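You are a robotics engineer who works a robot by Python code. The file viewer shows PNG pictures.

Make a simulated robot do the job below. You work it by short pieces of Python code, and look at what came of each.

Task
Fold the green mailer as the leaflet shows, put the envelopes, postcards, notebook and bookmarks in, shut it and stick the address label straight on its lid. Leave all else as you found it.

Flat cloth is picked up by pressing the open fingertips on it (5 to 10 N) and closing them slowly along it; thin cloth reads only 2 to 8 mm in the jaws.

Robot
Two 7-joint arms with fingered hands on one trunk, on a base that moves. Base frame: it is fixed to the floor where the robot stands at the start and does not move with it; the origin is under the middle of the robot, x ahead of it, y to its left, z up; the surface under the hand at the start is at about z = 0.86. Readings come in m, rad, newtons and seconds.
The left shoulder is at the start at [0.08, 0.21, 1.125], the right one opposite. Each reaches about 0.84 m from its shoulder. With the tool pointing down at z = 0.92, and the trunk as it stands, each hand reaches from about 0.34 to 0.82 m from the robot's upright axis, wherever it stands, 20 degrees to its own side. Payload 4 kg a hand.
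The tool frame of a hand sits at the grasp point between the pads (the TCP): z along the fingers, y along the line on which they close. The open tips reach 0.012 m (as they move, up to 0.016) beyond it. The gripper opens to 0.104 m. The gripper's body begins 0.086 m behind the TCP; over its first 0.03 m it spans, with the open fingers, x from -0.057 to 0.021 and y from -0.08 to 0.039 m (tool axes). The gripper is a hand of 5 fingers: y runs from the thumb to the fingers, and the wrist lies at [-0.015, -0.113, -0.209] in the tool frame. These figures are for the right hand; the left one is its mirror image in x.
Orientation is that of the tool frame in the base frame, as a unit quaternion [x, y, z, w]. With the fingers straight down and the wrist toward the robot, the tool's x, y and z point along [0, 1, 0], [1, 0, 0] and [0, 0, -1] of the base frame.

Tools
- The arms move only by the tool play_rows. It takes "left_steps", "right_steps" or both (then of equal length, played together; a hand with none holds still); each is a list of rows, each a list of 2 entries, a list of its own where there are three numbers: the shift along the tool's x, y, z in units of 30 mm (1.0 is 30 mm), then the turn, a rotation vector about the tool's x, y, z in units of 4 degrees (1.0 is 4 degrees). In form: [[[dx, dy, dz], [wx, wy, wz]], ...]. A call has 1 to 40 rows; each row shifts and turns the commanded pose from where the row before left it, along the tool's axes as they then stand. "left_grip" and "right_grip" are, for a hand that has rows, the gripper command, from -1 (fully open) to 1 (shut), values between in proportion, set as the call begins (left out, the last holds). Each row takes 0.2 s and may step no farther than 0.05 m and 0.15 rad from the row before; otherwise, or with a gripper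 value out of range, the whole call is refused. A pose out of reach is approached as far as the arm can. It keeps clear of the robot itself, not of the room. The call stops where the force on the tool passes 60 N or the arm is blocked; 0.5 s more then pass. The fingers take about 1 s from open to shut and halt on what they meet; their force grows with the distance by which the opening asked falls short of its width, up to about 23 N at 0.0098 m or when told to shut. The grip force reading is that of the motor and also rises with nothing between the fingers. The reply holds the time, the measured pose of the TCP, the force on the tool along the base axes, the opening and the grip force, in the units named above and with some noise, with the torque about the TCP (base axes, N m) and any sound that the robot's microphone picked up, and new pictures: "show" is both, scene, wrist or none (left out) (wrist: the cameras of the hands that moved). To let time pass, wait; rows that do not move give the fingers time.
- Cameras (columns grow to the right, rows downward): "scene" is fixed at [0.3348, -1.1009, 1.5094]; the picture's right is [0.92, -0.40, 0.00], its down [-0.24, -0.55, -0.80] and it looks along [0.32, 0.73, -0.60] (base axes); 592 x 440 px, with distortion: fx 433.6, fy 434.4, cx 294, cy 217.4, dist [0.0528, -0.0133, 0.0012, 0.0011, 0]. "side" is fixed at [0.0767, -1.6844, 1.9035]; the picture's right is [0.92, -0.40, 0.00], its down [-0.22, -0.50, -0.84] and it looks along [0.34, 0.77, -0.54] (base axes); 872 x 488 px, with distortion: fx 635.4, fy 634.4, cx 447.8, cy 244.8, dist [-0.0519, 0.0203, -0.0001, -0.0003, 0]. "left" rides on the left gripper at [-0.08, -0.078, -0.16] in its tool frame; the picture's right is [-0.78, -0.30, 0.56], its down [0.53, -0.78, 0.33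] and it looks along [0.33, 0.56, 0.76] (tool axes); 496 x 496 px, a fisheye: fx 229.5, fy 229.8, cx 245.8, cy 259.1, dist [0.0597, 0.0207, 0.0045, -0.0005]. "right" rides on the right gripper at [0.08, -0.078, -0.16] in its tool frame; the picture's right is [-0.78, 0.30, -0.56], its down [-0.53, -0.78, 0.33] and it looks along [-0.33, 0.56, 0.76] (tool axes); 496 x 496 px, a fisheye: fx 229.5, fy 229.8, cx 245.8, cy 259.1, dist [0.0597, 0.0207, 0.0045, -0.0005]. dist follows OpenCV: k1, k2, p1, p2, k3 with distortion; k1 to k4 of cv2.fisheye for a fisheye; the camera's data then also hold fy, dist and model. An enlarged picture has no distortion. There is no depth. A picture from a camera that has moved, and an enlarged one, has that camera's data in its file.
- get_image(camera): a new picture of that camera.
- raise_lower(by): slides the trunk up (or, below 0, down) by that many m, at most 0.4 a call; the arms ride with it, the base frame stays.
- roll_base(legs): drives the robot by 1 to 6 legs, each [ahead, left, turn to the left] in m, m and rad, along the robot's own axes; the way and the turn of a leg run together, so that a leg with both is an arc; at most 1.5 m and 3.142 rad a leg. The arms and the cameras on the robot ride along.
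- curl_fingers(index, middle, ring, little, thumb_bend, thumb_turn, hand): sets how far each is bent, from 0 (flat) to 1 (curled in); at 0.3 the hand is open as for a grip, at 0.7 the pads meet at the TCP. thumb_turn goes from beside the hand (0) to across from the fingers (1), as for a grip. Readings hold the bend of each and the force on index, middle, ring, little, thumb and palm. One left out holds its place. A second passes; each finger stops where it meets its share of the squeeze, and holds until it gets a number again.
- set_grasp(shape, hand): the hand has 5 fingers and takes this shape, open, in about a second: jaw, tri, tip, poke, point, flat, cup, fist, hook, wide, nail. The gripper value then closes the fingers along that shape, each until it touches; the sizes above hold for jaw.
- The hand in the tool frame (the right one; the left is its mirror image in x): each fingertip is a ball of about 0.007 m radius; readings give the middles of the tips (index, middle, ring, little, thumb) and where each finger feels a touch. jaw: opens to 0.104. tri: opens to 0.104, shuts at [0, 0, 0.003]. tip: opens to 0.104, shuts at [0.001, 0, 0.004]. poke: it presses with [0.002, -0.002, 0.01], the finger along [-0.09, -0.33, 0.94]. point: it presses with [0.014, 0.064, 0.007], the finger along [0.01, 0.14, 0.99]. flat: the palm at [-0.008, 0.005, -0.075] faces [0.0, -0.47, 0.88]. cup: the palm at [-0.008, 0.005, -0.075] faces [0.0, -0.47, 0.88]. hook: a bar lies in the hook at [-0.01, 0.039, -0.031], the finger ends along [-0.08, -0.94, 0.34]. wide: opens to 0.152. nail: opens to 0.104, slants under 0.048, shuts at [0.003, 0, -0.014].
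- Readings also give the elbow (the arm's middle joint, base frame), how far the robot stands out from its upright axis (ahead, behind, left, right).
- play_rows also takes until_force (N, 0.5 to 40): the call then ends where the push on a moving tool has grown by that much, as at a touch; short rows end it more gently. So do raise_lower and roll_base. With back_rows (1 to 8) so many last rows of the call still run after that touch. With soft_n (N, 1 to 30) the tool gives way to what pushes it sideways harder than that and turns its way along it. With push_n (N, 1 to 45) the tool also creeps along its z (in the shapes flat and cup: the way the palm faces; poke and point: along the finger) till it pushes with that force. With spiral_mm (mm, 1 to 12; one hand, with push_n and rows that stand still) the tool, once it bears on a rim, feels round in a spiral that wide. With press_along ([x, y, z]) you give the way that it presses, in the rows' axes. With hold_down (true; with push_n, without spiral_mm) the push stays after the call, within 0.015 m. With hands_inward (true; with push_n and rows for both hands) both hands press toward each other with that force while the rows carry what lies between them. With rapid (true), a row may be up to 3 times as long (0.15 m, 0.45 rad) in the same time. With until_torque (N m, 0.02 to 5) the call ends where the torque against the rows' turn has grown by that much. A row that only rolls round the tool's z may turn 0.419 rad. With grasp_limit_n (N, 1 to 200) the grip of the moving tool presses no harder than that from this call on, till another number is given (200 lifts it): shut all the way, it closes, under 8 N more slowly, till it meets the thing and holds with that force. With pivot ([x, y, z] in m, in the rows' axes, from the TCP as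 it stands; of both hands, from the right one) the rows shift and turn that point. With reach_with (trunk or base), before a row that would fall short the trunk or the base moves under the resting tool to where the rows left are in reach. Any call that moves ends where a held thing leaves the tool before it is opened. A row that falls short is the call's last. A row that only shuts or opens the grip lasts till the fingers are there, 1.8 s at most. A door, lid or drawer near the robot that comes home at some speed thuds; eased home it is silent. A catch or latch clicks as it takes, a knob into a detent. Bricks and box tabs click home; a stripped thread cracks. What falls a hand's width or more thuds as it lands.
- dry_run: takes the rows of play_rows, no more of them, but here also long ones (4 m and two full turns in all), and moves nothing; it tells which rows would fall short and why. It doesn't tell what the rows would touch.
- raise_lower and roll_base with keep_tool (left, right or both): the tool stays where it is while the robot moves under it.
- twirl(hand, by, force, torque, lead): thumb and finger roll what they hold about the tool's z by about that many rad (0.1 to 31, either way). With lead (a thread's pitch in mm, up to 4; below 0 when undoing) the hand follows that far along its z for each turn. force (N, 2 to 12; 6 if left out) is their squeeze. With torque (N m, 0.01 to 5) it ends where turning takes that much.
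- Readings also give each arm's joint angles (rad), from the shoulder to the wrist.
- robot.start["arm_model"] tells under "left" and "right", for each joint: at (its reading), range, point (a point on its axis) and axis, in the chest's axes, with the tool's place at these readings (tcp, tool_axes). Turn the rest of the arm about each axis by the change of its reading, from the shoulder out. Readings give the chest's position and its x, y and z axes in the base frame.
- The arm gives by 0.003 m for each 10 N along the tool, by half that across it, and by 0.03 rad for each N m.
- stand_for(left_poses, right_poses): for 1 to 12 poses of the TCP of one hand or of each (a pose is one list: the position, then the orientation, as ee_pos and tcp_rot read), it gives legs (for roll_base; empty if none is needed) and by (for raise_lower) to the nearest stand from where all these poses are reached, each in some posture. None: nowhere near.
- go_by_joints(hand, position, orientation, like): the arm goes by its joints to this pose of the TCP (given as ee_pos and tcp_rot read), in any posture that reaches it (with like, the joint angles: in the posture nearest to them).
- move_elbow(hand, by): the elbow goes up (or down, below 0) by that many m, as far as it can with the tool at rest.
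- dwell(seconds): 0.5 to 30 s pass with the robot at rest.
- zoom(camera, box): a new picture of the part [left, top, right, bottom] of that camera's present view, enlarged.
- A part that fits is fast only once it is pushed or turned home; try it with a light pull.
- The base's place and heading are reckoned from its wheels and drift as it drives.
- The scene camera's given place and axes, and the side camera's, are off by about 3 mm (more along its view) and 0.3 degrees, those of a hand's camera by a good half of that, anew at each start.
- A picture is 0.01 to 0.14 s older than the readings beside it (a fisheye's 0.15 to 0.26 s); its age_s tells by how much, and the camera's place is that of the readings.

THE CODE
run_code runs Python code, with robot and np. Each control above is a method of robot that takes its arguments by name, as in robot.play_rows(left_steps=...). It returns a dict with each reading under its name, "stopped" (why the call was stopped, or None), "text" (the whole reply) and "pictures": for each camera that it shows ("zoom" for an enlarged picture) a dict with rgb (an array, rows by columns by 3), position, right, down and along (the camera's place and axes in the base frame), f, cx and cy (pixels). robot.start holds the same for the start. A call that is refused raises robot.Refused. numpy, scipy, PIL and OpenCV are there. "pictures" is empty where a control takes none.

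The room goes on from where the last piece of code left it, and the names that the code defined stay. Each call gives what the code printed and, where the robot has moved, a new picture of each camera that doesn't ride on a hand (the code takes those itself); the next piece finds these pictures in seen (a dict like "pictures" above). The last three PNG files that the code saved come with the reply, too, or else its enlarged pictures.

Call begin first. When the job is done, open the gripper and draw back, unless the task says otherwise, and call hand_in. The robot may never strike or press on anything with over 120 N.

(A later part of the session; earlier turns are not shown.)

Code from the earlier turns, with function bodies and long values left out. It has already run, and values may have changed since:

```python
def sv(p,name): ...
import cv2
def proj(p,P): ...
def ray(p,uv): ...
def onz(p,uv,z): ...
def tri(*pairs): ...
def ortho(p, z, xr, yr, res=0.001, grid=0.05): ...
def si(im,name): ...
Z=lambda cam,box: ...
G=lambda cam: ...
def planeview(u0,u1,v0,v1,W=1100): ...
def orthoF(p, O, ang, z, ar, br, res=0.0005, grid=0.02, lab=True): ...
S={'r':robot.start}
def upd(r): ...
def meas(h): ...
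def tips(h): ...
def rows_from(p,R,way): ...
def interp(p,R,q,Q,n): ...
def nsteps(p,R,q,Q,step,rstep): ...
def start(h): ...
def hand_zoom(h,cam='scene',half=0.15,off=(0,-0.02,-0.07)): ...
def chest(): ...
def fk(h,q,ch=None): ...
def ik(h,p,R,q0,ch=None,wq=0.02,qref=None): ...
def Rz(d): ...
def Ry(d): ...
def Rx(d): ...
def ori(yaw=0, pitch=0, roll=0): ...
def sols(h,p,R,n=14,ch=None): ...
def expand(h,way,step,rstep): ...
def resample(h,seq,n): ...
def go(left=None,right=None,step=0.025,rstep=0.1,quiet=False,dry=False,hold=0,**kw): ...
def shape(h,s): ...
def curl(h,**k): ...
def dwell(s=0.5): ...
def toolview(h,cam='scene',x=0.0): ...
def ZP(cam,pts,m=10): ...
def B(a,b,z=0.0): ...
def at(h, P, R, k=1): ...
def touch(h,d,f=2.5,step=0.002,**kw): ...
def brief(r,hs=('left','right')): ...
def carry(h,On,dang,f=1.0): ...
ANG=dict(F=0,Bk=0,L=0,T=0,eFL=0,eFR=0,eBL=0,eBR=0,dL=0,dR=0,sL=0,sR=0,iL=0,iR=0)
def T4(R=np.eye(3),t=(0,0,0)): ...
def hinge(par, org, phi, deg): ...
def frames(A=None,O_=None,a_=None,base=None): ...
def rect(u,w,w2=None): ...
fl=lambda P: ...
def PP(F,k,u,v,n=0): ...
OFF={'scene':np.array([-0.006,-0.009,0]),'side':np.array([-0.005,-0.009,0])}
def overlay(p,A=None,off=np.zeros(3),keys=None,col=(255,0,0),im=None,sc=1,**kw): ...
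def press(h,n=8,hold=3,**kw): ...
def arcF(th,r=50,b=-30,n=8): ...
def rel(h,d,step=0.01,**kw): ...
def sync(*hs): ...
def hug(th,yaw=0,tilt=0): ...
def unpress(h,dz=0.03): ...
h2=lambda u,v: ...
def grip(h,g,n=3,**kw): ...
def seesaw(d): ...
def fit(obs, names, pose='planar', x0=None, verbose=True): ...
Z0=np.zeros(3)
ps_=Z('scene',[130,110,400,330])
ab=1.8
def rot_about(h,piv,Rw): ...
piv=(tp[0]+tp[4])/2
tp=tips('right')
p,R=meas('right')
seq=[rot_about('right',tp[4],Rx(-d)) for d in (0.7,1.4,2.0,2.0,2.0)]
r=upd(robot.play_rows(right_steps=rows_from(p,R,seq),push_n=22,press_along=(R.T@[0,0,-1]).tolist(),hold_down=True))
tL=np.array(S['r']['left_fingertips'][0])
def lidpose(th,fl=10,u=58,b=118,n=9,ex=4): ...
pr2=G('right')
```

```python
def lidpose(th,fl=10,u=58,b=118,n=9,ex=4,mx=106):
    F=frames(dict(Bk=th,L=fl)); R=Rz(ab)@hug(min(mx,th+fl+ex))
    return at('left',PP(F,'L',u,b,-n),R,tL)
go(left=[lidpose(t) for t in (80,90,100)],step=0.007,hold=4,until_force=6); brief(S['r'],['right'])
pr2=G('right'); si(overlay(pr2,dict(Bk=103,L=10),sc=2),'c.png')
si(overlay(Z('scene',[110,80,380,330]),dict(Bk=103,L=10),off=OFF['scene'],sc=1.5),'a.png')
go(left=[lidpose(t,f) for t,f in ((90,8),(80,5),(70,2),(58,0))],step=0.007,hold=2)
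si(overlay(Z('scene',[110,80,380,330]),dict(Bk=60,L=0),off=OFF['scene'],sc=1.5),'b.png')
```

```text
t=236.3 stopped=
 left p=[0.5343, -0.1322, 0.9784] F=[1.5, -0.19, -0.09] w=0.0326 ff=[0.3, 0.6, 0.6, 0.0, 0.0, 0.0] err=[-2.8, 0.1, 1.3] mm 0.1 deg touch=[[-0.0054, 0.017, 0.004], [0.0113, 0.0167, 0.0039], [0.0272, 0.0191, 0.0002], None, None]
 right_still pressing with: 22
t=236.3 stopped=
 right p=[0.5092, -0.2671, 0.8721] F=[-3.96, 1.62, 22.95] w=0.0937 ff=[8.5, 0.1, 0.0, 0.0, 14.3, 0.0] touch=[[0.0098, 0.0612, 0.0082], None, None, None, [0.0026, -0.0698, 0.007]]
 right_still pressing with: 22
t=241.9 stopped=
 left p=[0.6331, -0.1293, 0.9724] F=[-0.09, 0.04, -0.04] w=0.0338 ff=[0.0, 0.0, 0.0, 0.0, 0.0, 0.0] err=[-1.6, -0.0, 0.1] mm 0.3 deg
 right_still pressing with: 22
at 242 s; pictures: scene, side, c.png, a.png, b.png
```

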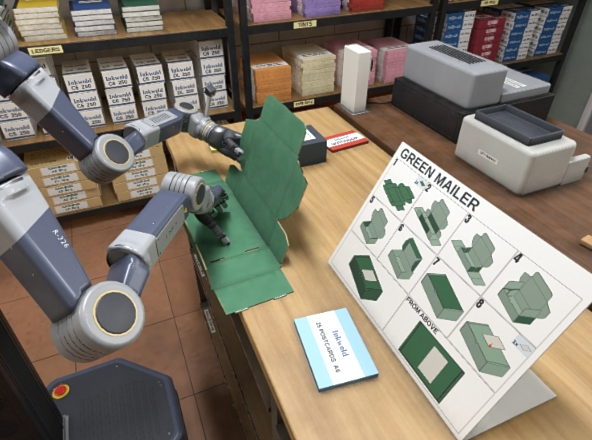

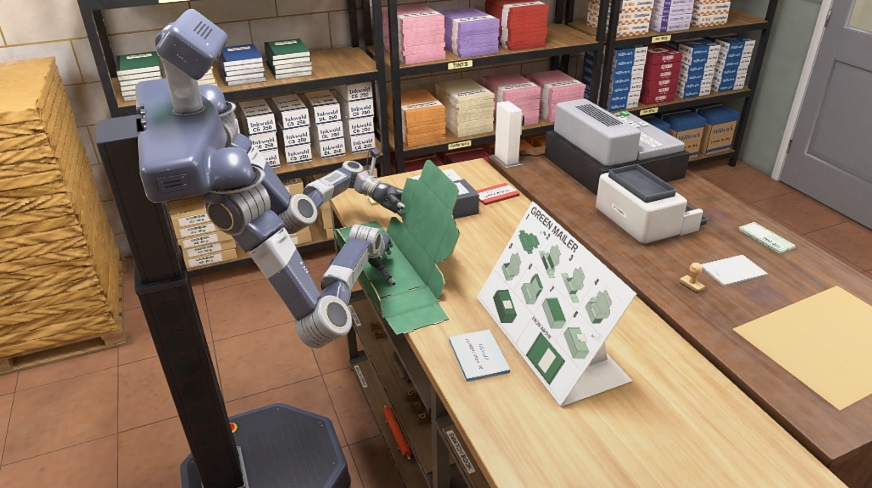

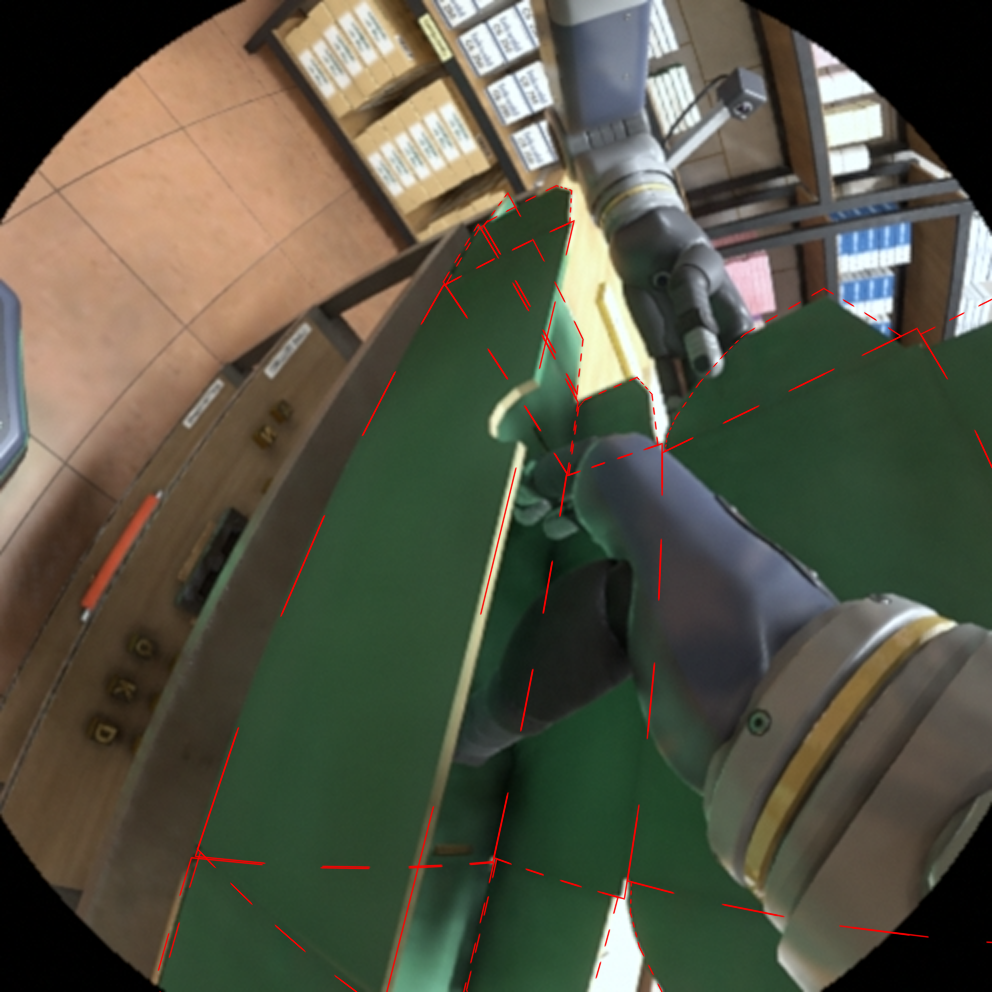

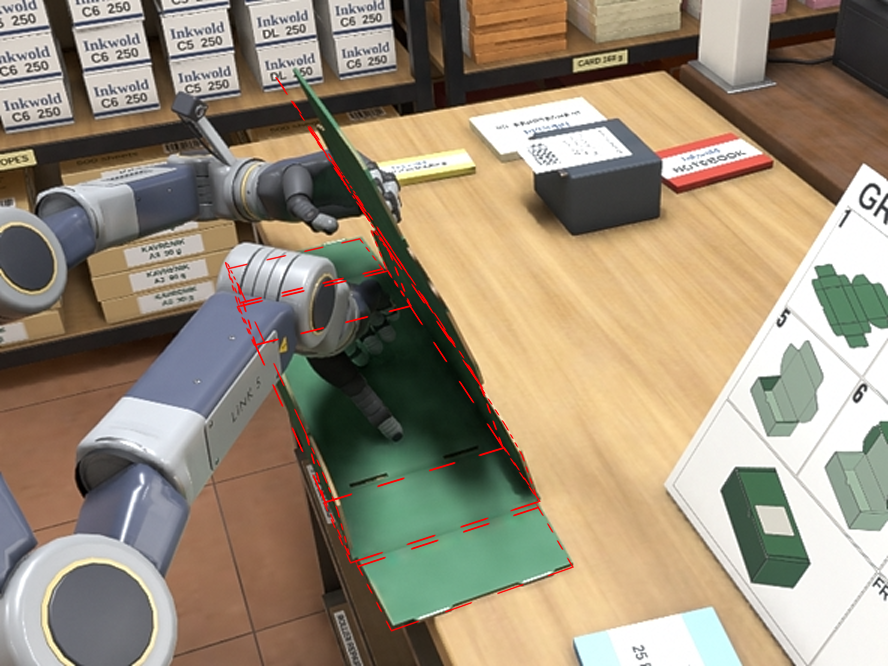

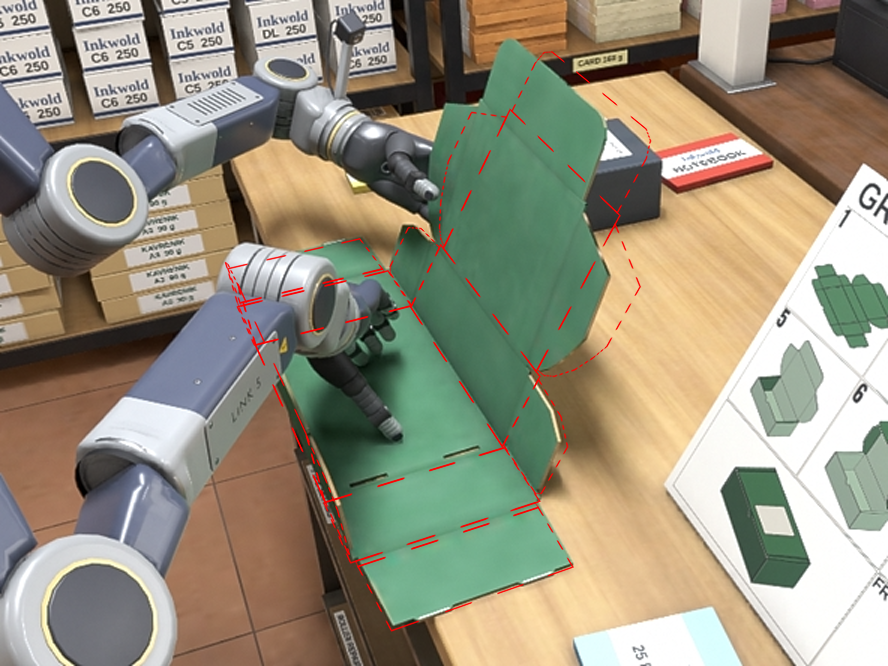

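```python
ANG.update(Bk=63,L=4)
p,R=start('left'); go(left=(p+[-0.008,0.09,0.004],R),step=0.015,quiet=True)
sync('right'); p,R=meas('right')
go(right=(p+[-0.008,0,0.035],R),step=0.008,quiet=True,hold=1); sync('right')
p,R=meas('right')
go(right=[(p+[-0.02,-0.02,0.08],R),(B(-20,-240,130),ori(60,0))],quiet=True)
shape('right','poke'); curl('left',index=0.3,middle=0.3,ring=0.3,little=0.2,thumb_bend=0.3,thumb_turn=0.0); r=dwell(1)
print(r['left_fingertips'],r['right_fingertips'])
pr2=G('right'); si(overlay(pr2,sc=2),'c.png')
si(overlay(G('left'),sc=2),'a.png')
```

```text
[[-0.0062, 0.0578, 0.0031], [0.0109, 0.0589, 0.0041], [0.0276, 0.0605, 0.0001], [0.046, 0.0635, -0.0245], [-0.0993, -0.0416, -0.0536]] [[0.003, 0.0014, 0.0029], [-0.0088, -0.0033, -0.0477], [-0.0247, -0.007, -0.0547], [-0.0384, -0.0078, -0.0619], [0.0055, -0.0031, -0.0409]]
at 255 s; pictures: scene, side, c.png, a.png
```

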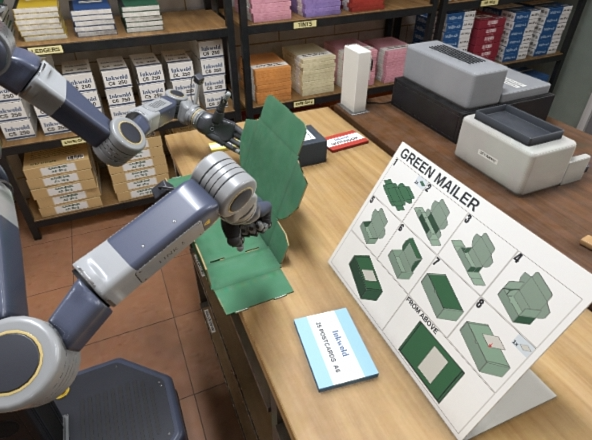

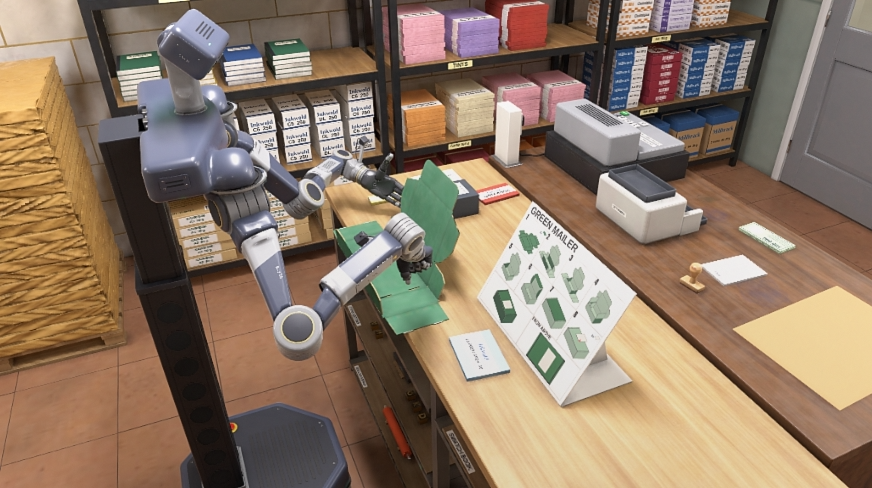

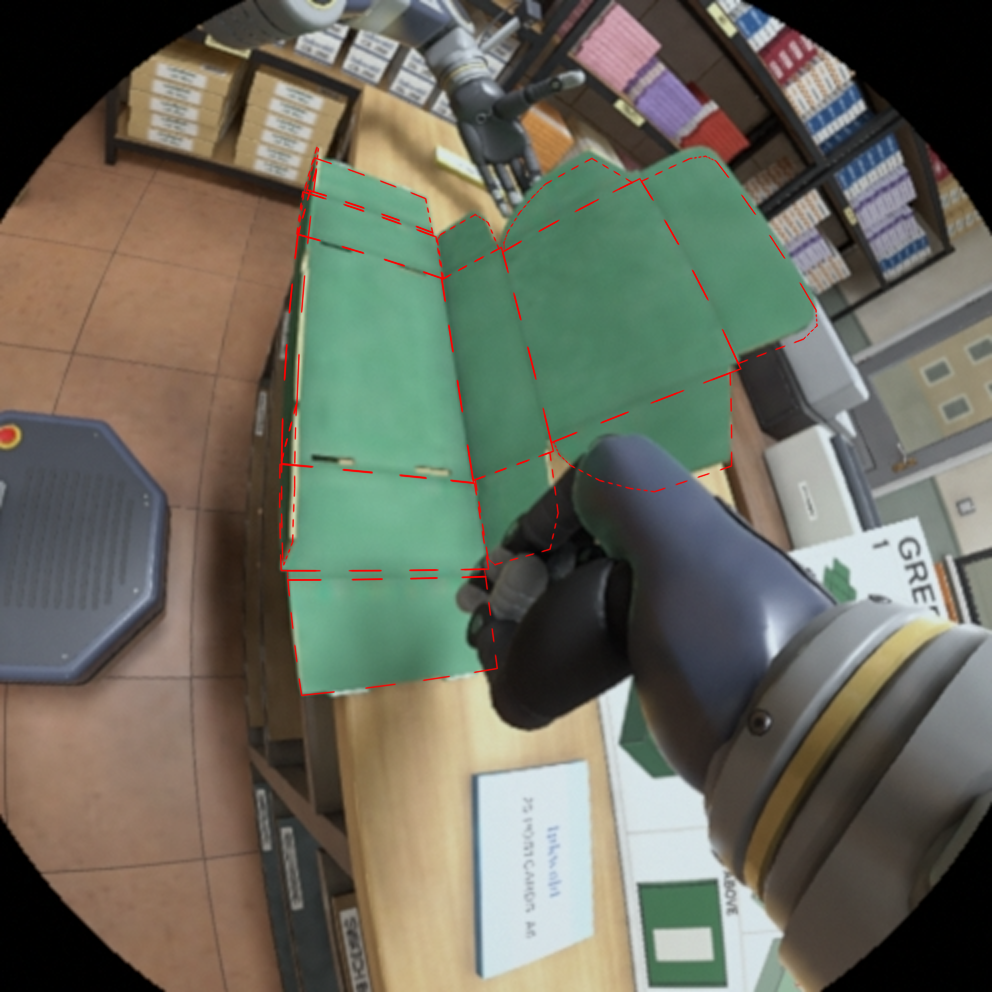

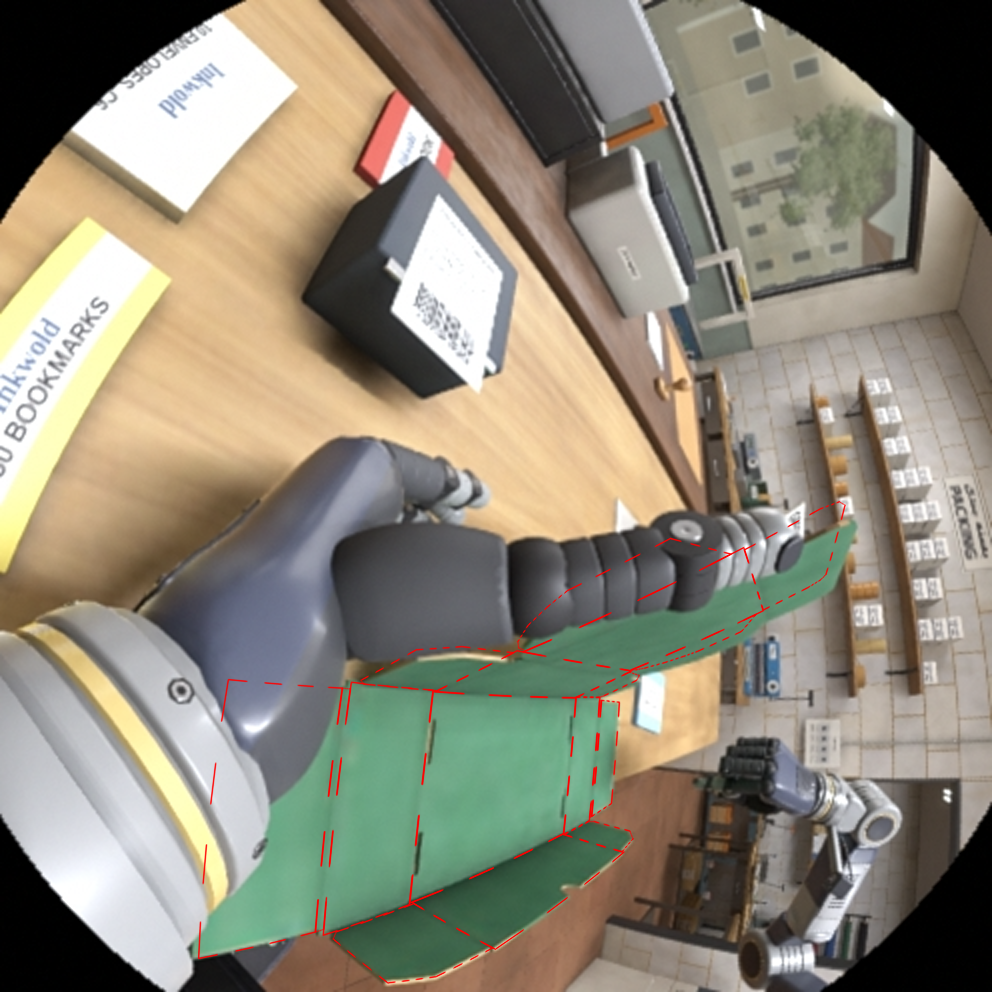

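```python
ANG.update(Bk=63,L=6)
sync()
RR=ori(60,8)
go(right=(B(25,-240,25),RR),quiet=True)
touch('right',[0,0,-0.02],3); press('right',15,hold=4,hold_down=True)
tL=np.array(S['r']['left_fingertips'][0])
def lid2(th,fl,gam,u=138,b=102,n=9,ex=2):
    F=frames(dict(Bk=th,L=fl)); R=Rz(ab)@hug(th+fl+ex,tilt=gam)
    return at('left',PP(F,'L',u,b,-n),R,tL)
print(np.round(hug(90,tilt=30),2))
w0=[lid2(63,6,5,b=200,n=25),lid2(63,6,5,n=25)]
w1=[lid2(*a) for a in ((63,6,5),(72,12,12),(85,18,22),(100,24,35),(115,24,45),(130,24,50))]
q=np.array(S['r']['left_joint angles'])
for p,R in w0+w1:
    q,e,er=ik('left',p,R,q); print(np.round(p,3),np.round(q,2),round(e,3),round(er,3),np.round(fk('left',q)[2][[3,5]],2).tolist())
go(left=w0+w1,dry=True)
```

```text
t=259.7 stopped=stopped in row 9 (right hand): the force on the tool changed by as much as 
 right p=[0.5408, -0.4941, 0.8736] F=[0.8, -0.5, 0.2] w=0.0000 ff=[0.0, 0.0, 0.0, 0.0, 0.0, 0.1]
 stopped in row 9 (right hand): the force on the tool changed by as much as was asked; the commanded pose now lies on the row's line, as far along as the tool got
t=261.0 stopped=
 right p=[0.5405, -0.4939, 0.8726] F=[-0.74, 1.71, 12.62] w=0.0000 ff=[13.8, 0.1, 0.1, 0.1, 0.0, 0.0] touch=[[0.0054, 0.004, 0.0098], None, None, None, None]
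 right_still pressing with: 15
[[-0.    0.87 -0.5 ]
 [ 0.   -0.5  -0.87]
 [-1.   -0.    0.  ]]
[ 0.629 -0.044  1.059] [-0.04  0.84  1.15  1.12  0.63 -1.92  0.2 ] 0.0 0.0 [[0.36, -0.08, 1.07], [0.53, 0.17, 1.08]]
[ 0.632 -0.142  1.059] [-0.38  0.77  1.24  1.3   0.68 -1.77  0.28] 0.0 0.0 [[0.32, -0.14, 1.05], [0.53, 0.07, 1.08]]
[ 0.617 -0.142  1.064] [-0.42  0.75  1.26  1.37  0.7  -1.8   0.31] 0.0 0.0 [[0.31, -0.15, 1.05], [0.52, 0.07, 1.08]]
[ 0.572 -0.137  1.064] [-0.41  0.68  1.3   1.37  0.89 -1.93  0.06] 0.0 0.0 [[0.3, -0.14, 1.04], [0.5, 0.09, 1.05]]
[ 0.517 -0.129  1.051] [-0.21  0.48  0.95  1.31  1.27 -1.98 -0.19] 0.0 0.0 [[0.26, -0.09, 1.0], [0.49, 0.11, 1.03]]
[ 0.466 -0.12   1.021] [ 0.38  0.37  0.1   1.27  1.58 -1.98 -0.55] 0.0 0.0 [[0.22, -0.02, 0.98], [0.49, 0.12, 1.02]]
[ 0.433 -0.113  0.991] [ 0.76  0.36 -0.43  1.33  1.64 -1.98 -0.83] 0.0 0.0 [[0.2, 0.02, 0.98], [0.48, 0.12, 1.03]]
[ 0.406 -0.111  0.951] [ 1.02  0.29 -0.69  1.43  1.56 -1.98 -1.14] 0.0 0.0 [[0.17, 0.02, 0.98], [0.45, 0.11, 1.02]]
every row is in reach
left fingertips at the last pose, as now bent (base frame): [[0.416, -0.159, 0.986], [0.432, -0.16, 0.979], [0.448, -0.158, 0.976], [0.473, -0.144, 0.987], [0.323, -0.043, 1.035]]
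at 261 s; pictures: scene, side
```

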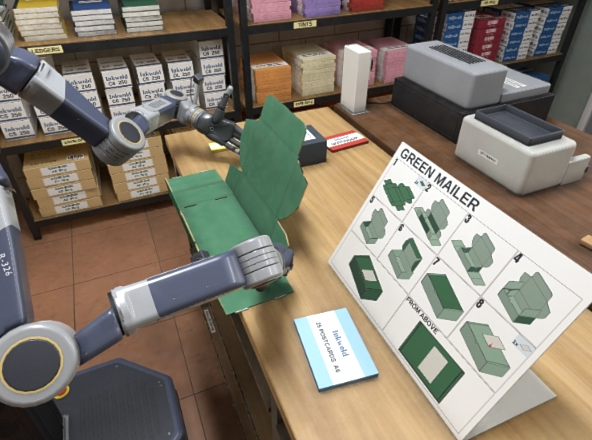

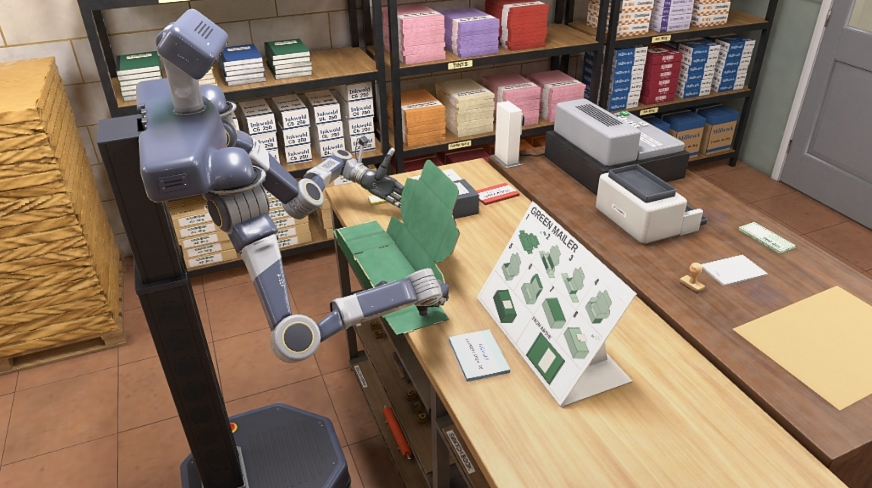

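```python
go(left=w0,step=0.015,quiet=True)
go(left=w1[:4],step=0.012,hold=2); brief(S['r'],['right'])
si(overlay(Z('scene',[110,80,380,330]),dict(Bk=100,L=24),off=OFF['scene'],sc=1.5),'a.png')
si(overlay(G('right'),dict(Bk=100,L=24),sc=2),'c.png')
```

```text
t=269.7 stopped=
 left p=[0.466, -0.1209, 1.0225] F=[0.61, -0.02, 0.47] w=0.1426 ff=[0.4, 0.0, 0.0, 0.2, 0.0, 0.1] err=[-0.1, -1.3, 2.0] mm 0.2 deg touch=[[-0.0065, 0.0527, 0.0071], None, None, None, None]
 right_still pressing with: 15
t=269.7 stopped=
 right p=[0.5385, -0.499, 0.8717] F=[-4.33, -3.83, 16.56] w=0.0000 ff=[16.9, 0.1, 0.0, 0.1, 0.0, 0.0] touch=[[0.0051, 0.0056, 0.0103], None, None, None, None]
 right_still pressing with: 15
at 270 s; pictures: scene, side, a.png, c.png
```

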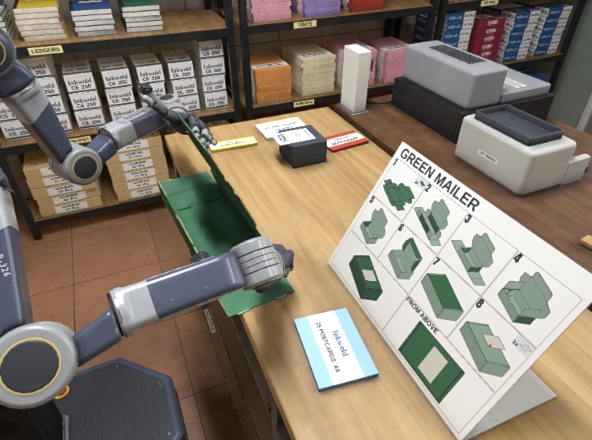

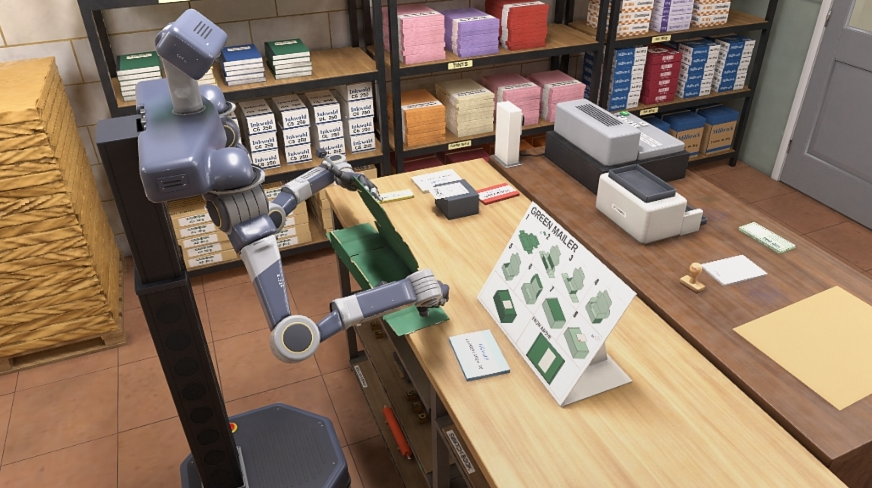

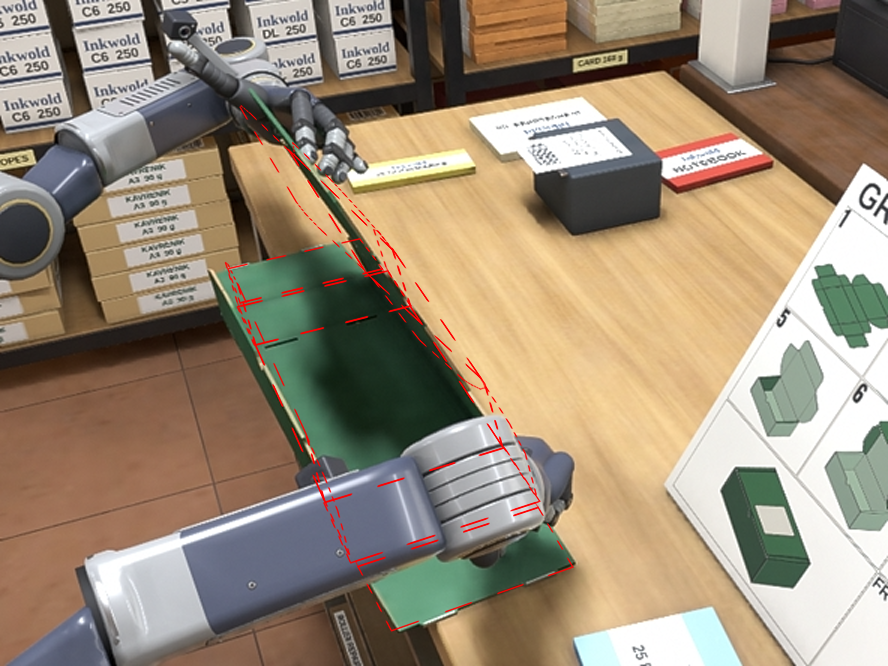

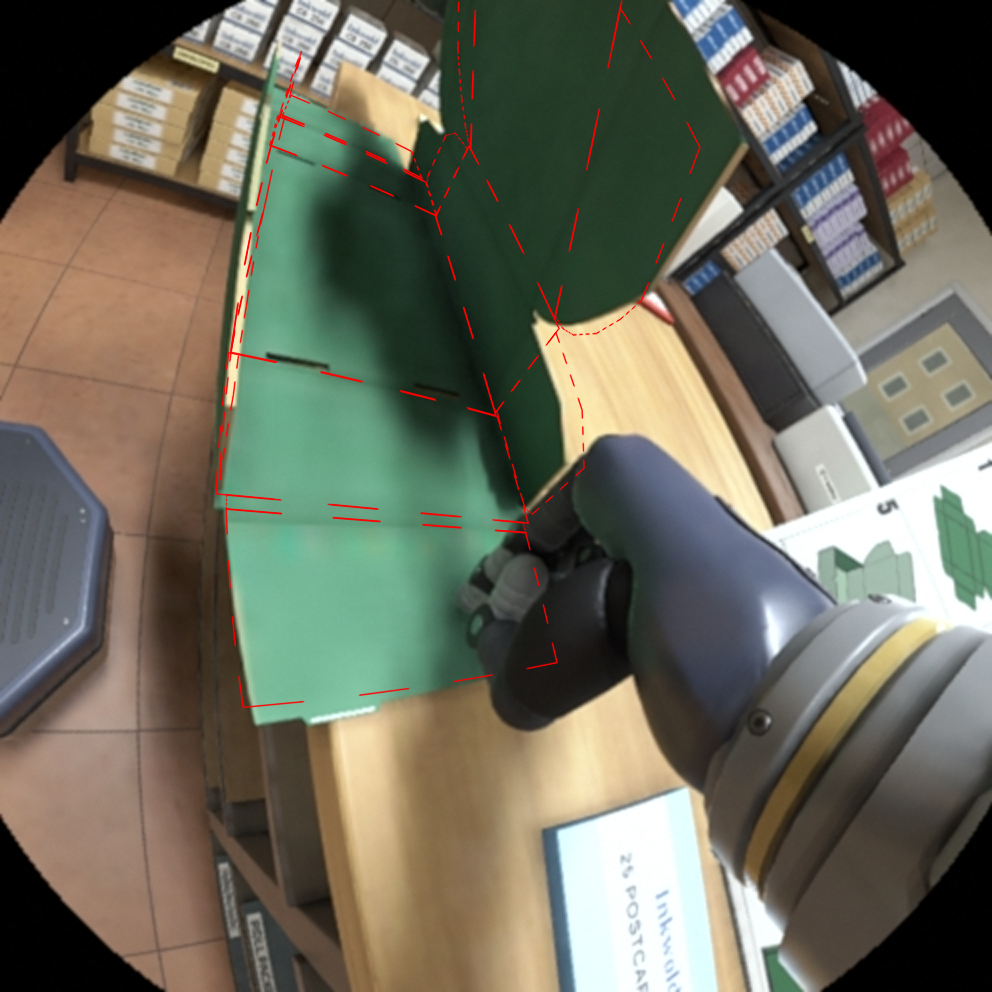

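```python
pr2=G('right'); ANG.update(Bk=103,L=18)
x,F=fit([(pr2,2,Z0,[('base',-57,-115,267,356),('base',-25,-115,328,367),('base',25,-115,414,385),('base',57,-115,459,393),('base',-57,115,277,148),('base',-25,115,314,164),('iR',71,-72,256,724),('L',0,-111.5,538,313),('dR',64,121,745,143),('eBL',74,-7,411,172)])],['Bk','L'],'planar')
```

```text
pose [ 497.9 -258.3    4.5] {'Bk': 104.7, 'L': 9.2} res [-1.4 -0.6  0.5  0.3 -0.   0.4  1.4  3.1 -0.7  3.7  0.3  1.5 -2.2 -2.3
 -2.3 -1.5 -2.6  6.7 -1.8 -4.9]
at 270 s; pictures: none, as the robot has not moved
```

```python
Ob=np.array([0.498,-0.2583]); ab=4.5
w1=[lid2(*a) for a in ((113,11,40),(122,11,45),(129,11,48))]
go(left=w1,step=0.008,hold=4); brief(S['r'],['right'])
pr2=G('right'); si(overlay(pr2,dict(Bk=129,L=11),sc=2),'c.png')
si(overlay(Z('scene',[110,80,380,330]),dict(Bk=129,L=11),off=OFF['scene'],sc=1.5),'a.png')
```

```text
t=274.2 stopped=
 left p=[0.4014, -0.1207, 0.9808] F=[0.65, -0.16, 0.78] w=0.1416 ff=[1.0, 0.2, 0.0, 0.1, 0.0, 0.1] err=[0.0, -2.3, -0.1] mm 0.4 deg touch=[[-0.0042, 0.0522, 0.0079], None, None, None, None]
 right_still pressing with: 15
t=274.2 stopped=
 right p=[0.5415, -0.4948, 0.8726] F=[2.18, 1.95, 13.63] w=0.0000 ff=[14.2, 0.0, 0.1, 0.0, 0.0, 0.0] touch=[[0.0046, 0.0021, 0.0098], None, None, None, None]
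 right_still pressing with: 15
at 274 s; pictures: scene, side, c.png, a.png
```

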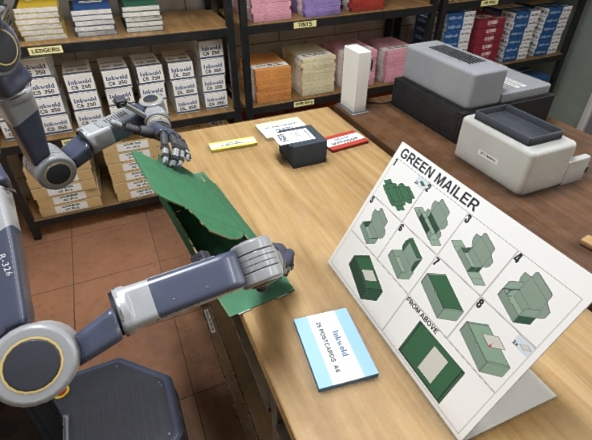

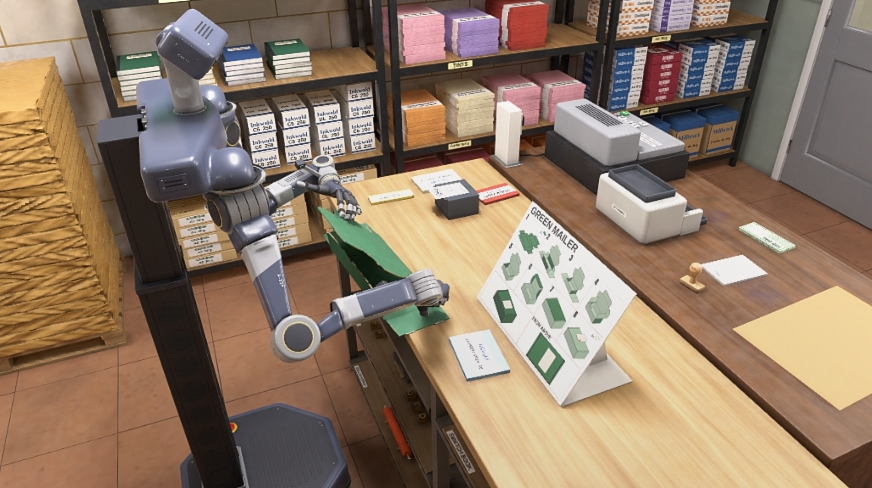

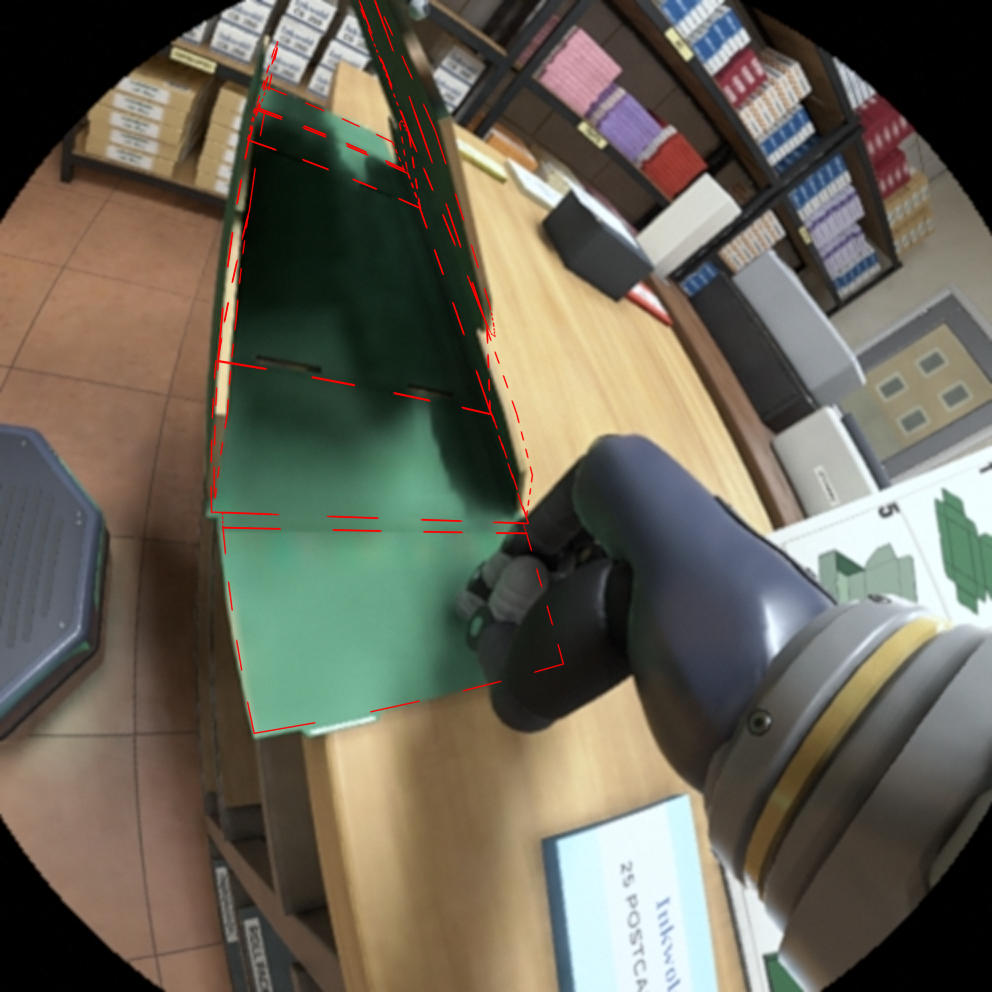

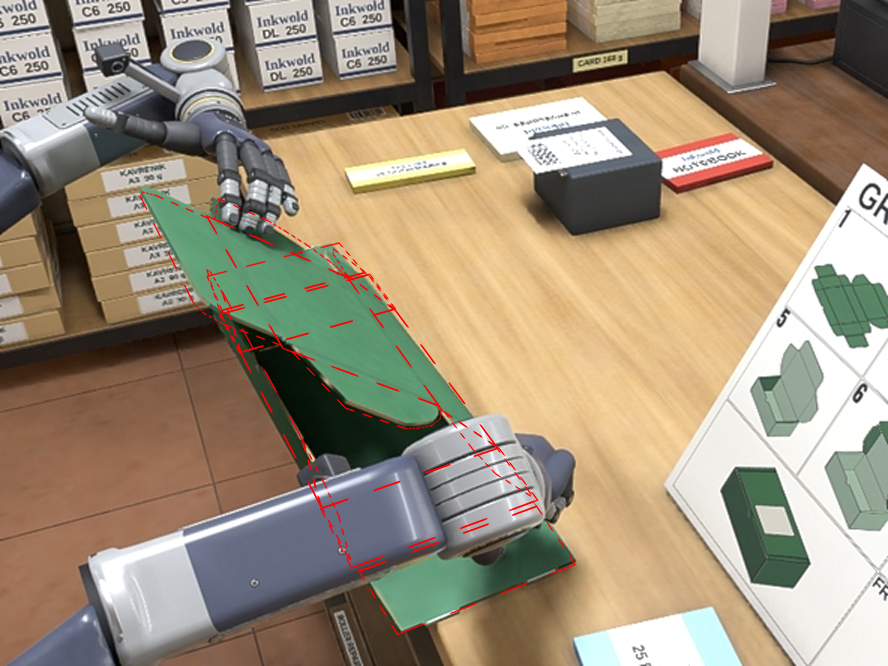

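```python
go(left=[lid2(131,11,48)],step=0.008,hold=4,quiet=True)
go(left=[lid2(*a) for a in ((122,11,45),(110,9,40),(98,7,30),(86,5,22),(80,5,18))],step=0.012,hold=2)
p,R=start('left'); go(left=(p+[0,0.1,0],R),step=0.02,quiet=True,hold=2)
pr2=G('right'); si(overlay(pr2,dict(Bk=92,L=5),sc=2),'c.png')
pl2=G('left'); si(overlay(pl2,dict(Bk=92,L=5),sc=2),'b.png')
si(overlay(Z('scene',[110,80,380,330]),dict(Bk=92,L=5),off=OFF['scene'],sc=1.5),'a.png')
```

```text
t=280.6 stopped=
 left p=[0.5461, -0.1341, 1.0649] F=[0.29, 0.13, -0.08] w=0.1422 ff=[0.0, 0.1, 0.1, 0.0, 0.1, 0.0] err=[0.5, -2.7, -1.3] mm 0.2 deg
 right_still pressing with: 15
at 282 s; pictures: scene, side, c.png, b.png, a.png
```

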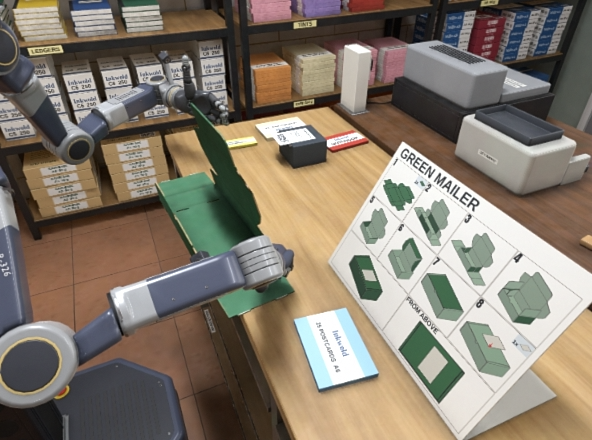

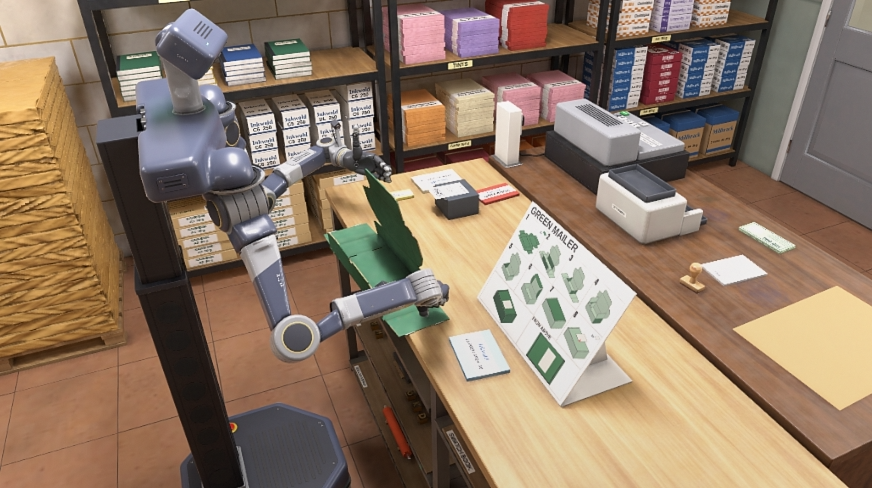

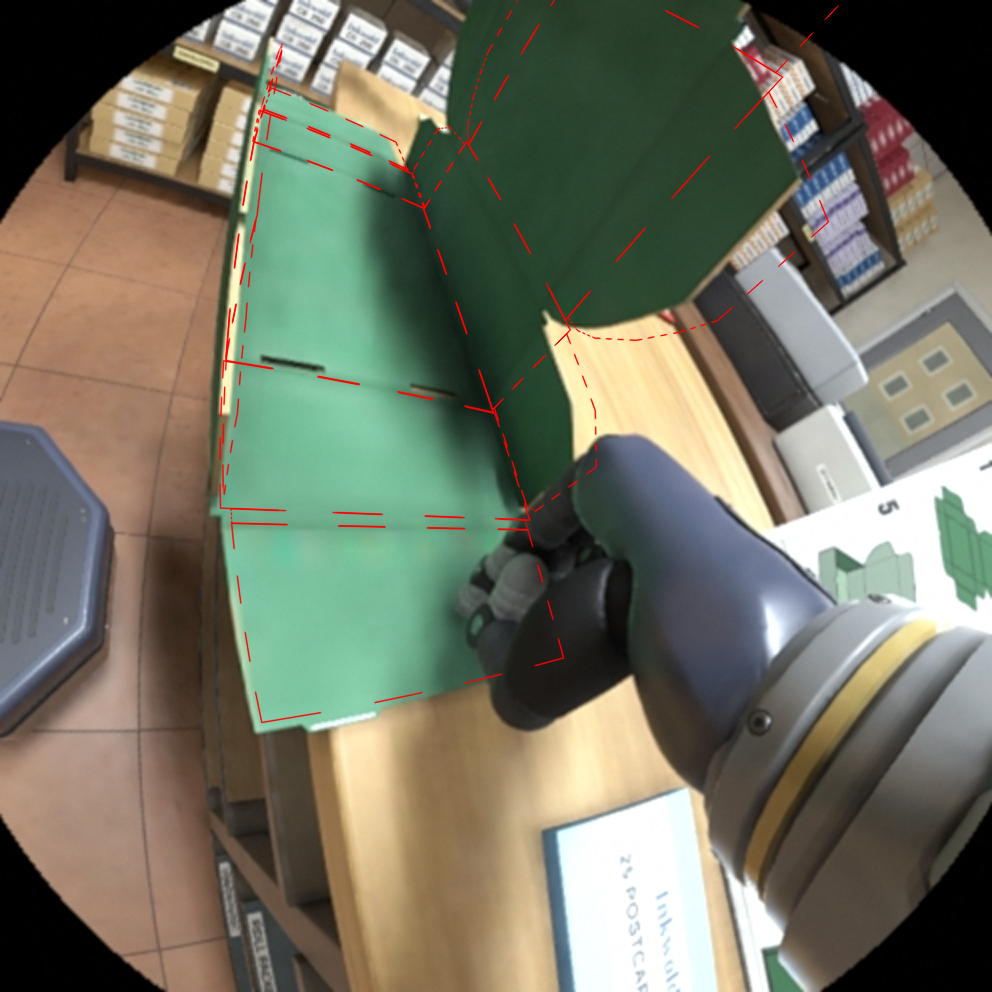

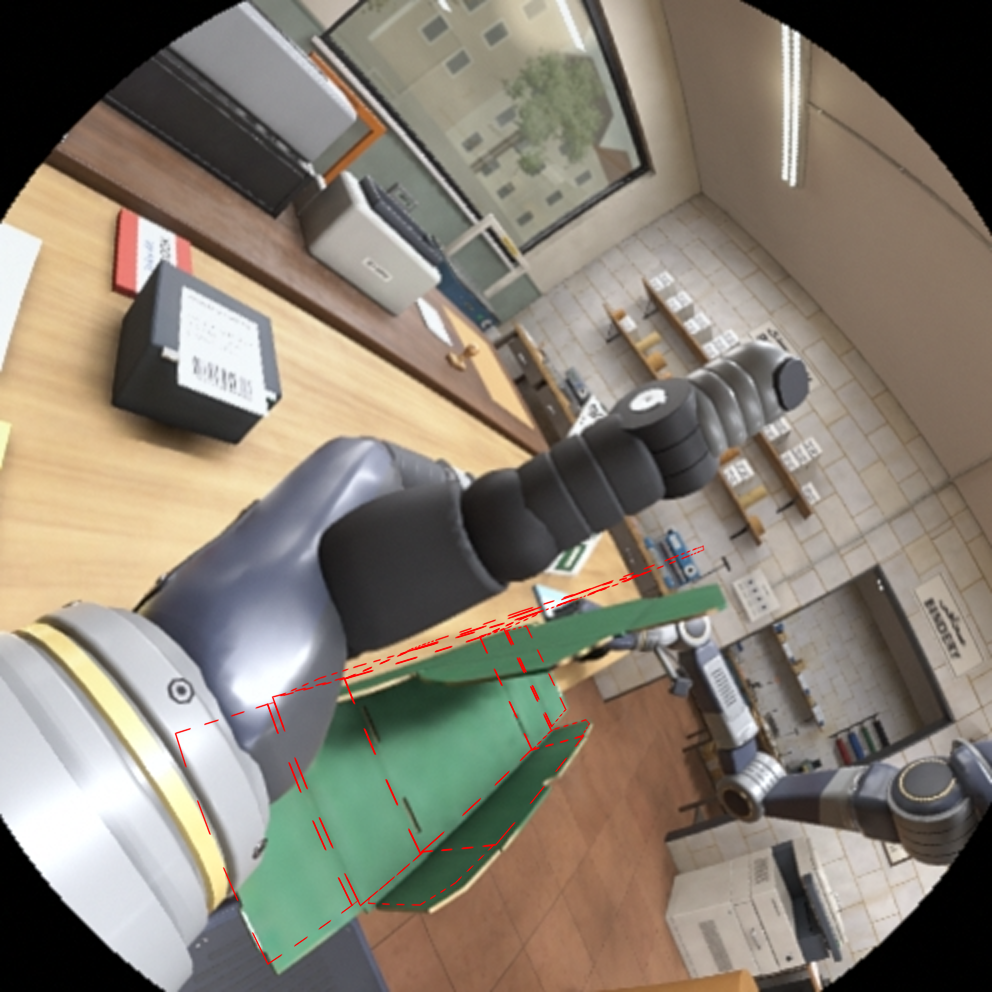

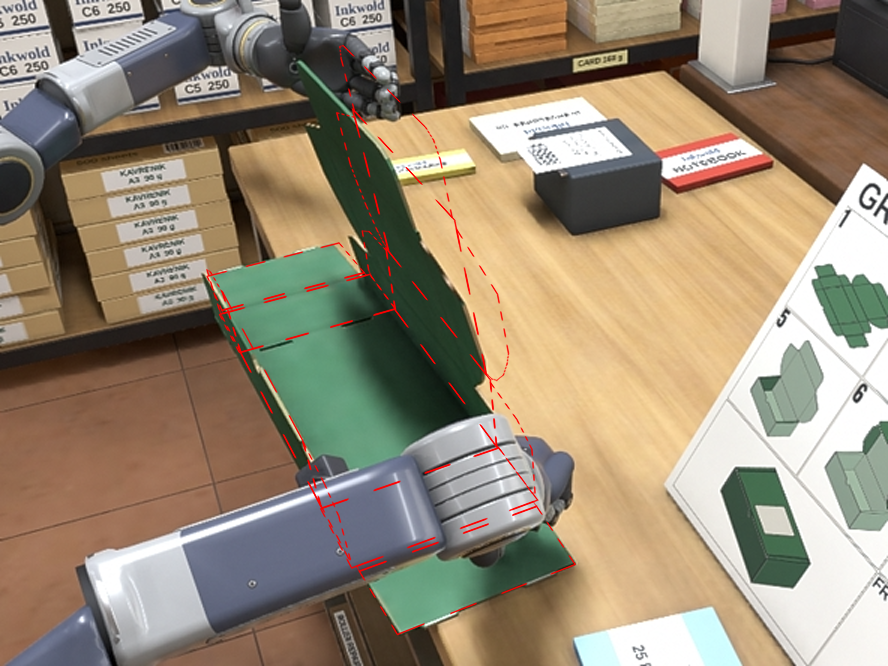

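```python
a0=Z('scene',[130,80,310,300]); dwell(20); a1=Z('scene',[130,80,310,300])
m=a0['rgb'].copy(); m[...,1:]=a1['rgb'][...,1:]
si(cv2.resize(np.hstack([a1['rgb'],m]),None,fx=1.3,fy=1.3),'a.png')
pl2=G('left'); pr2=G('right'); si(cv2.resize(pl2['rgb'],None,fx=2,fy=2),'b.png'); si(cv2.resize(pr2['rgb'],None,fx=2,fy=2),'c.png')
```

```text
at 302 s; pictures: scene, side, a.png, b.png, c.png
```

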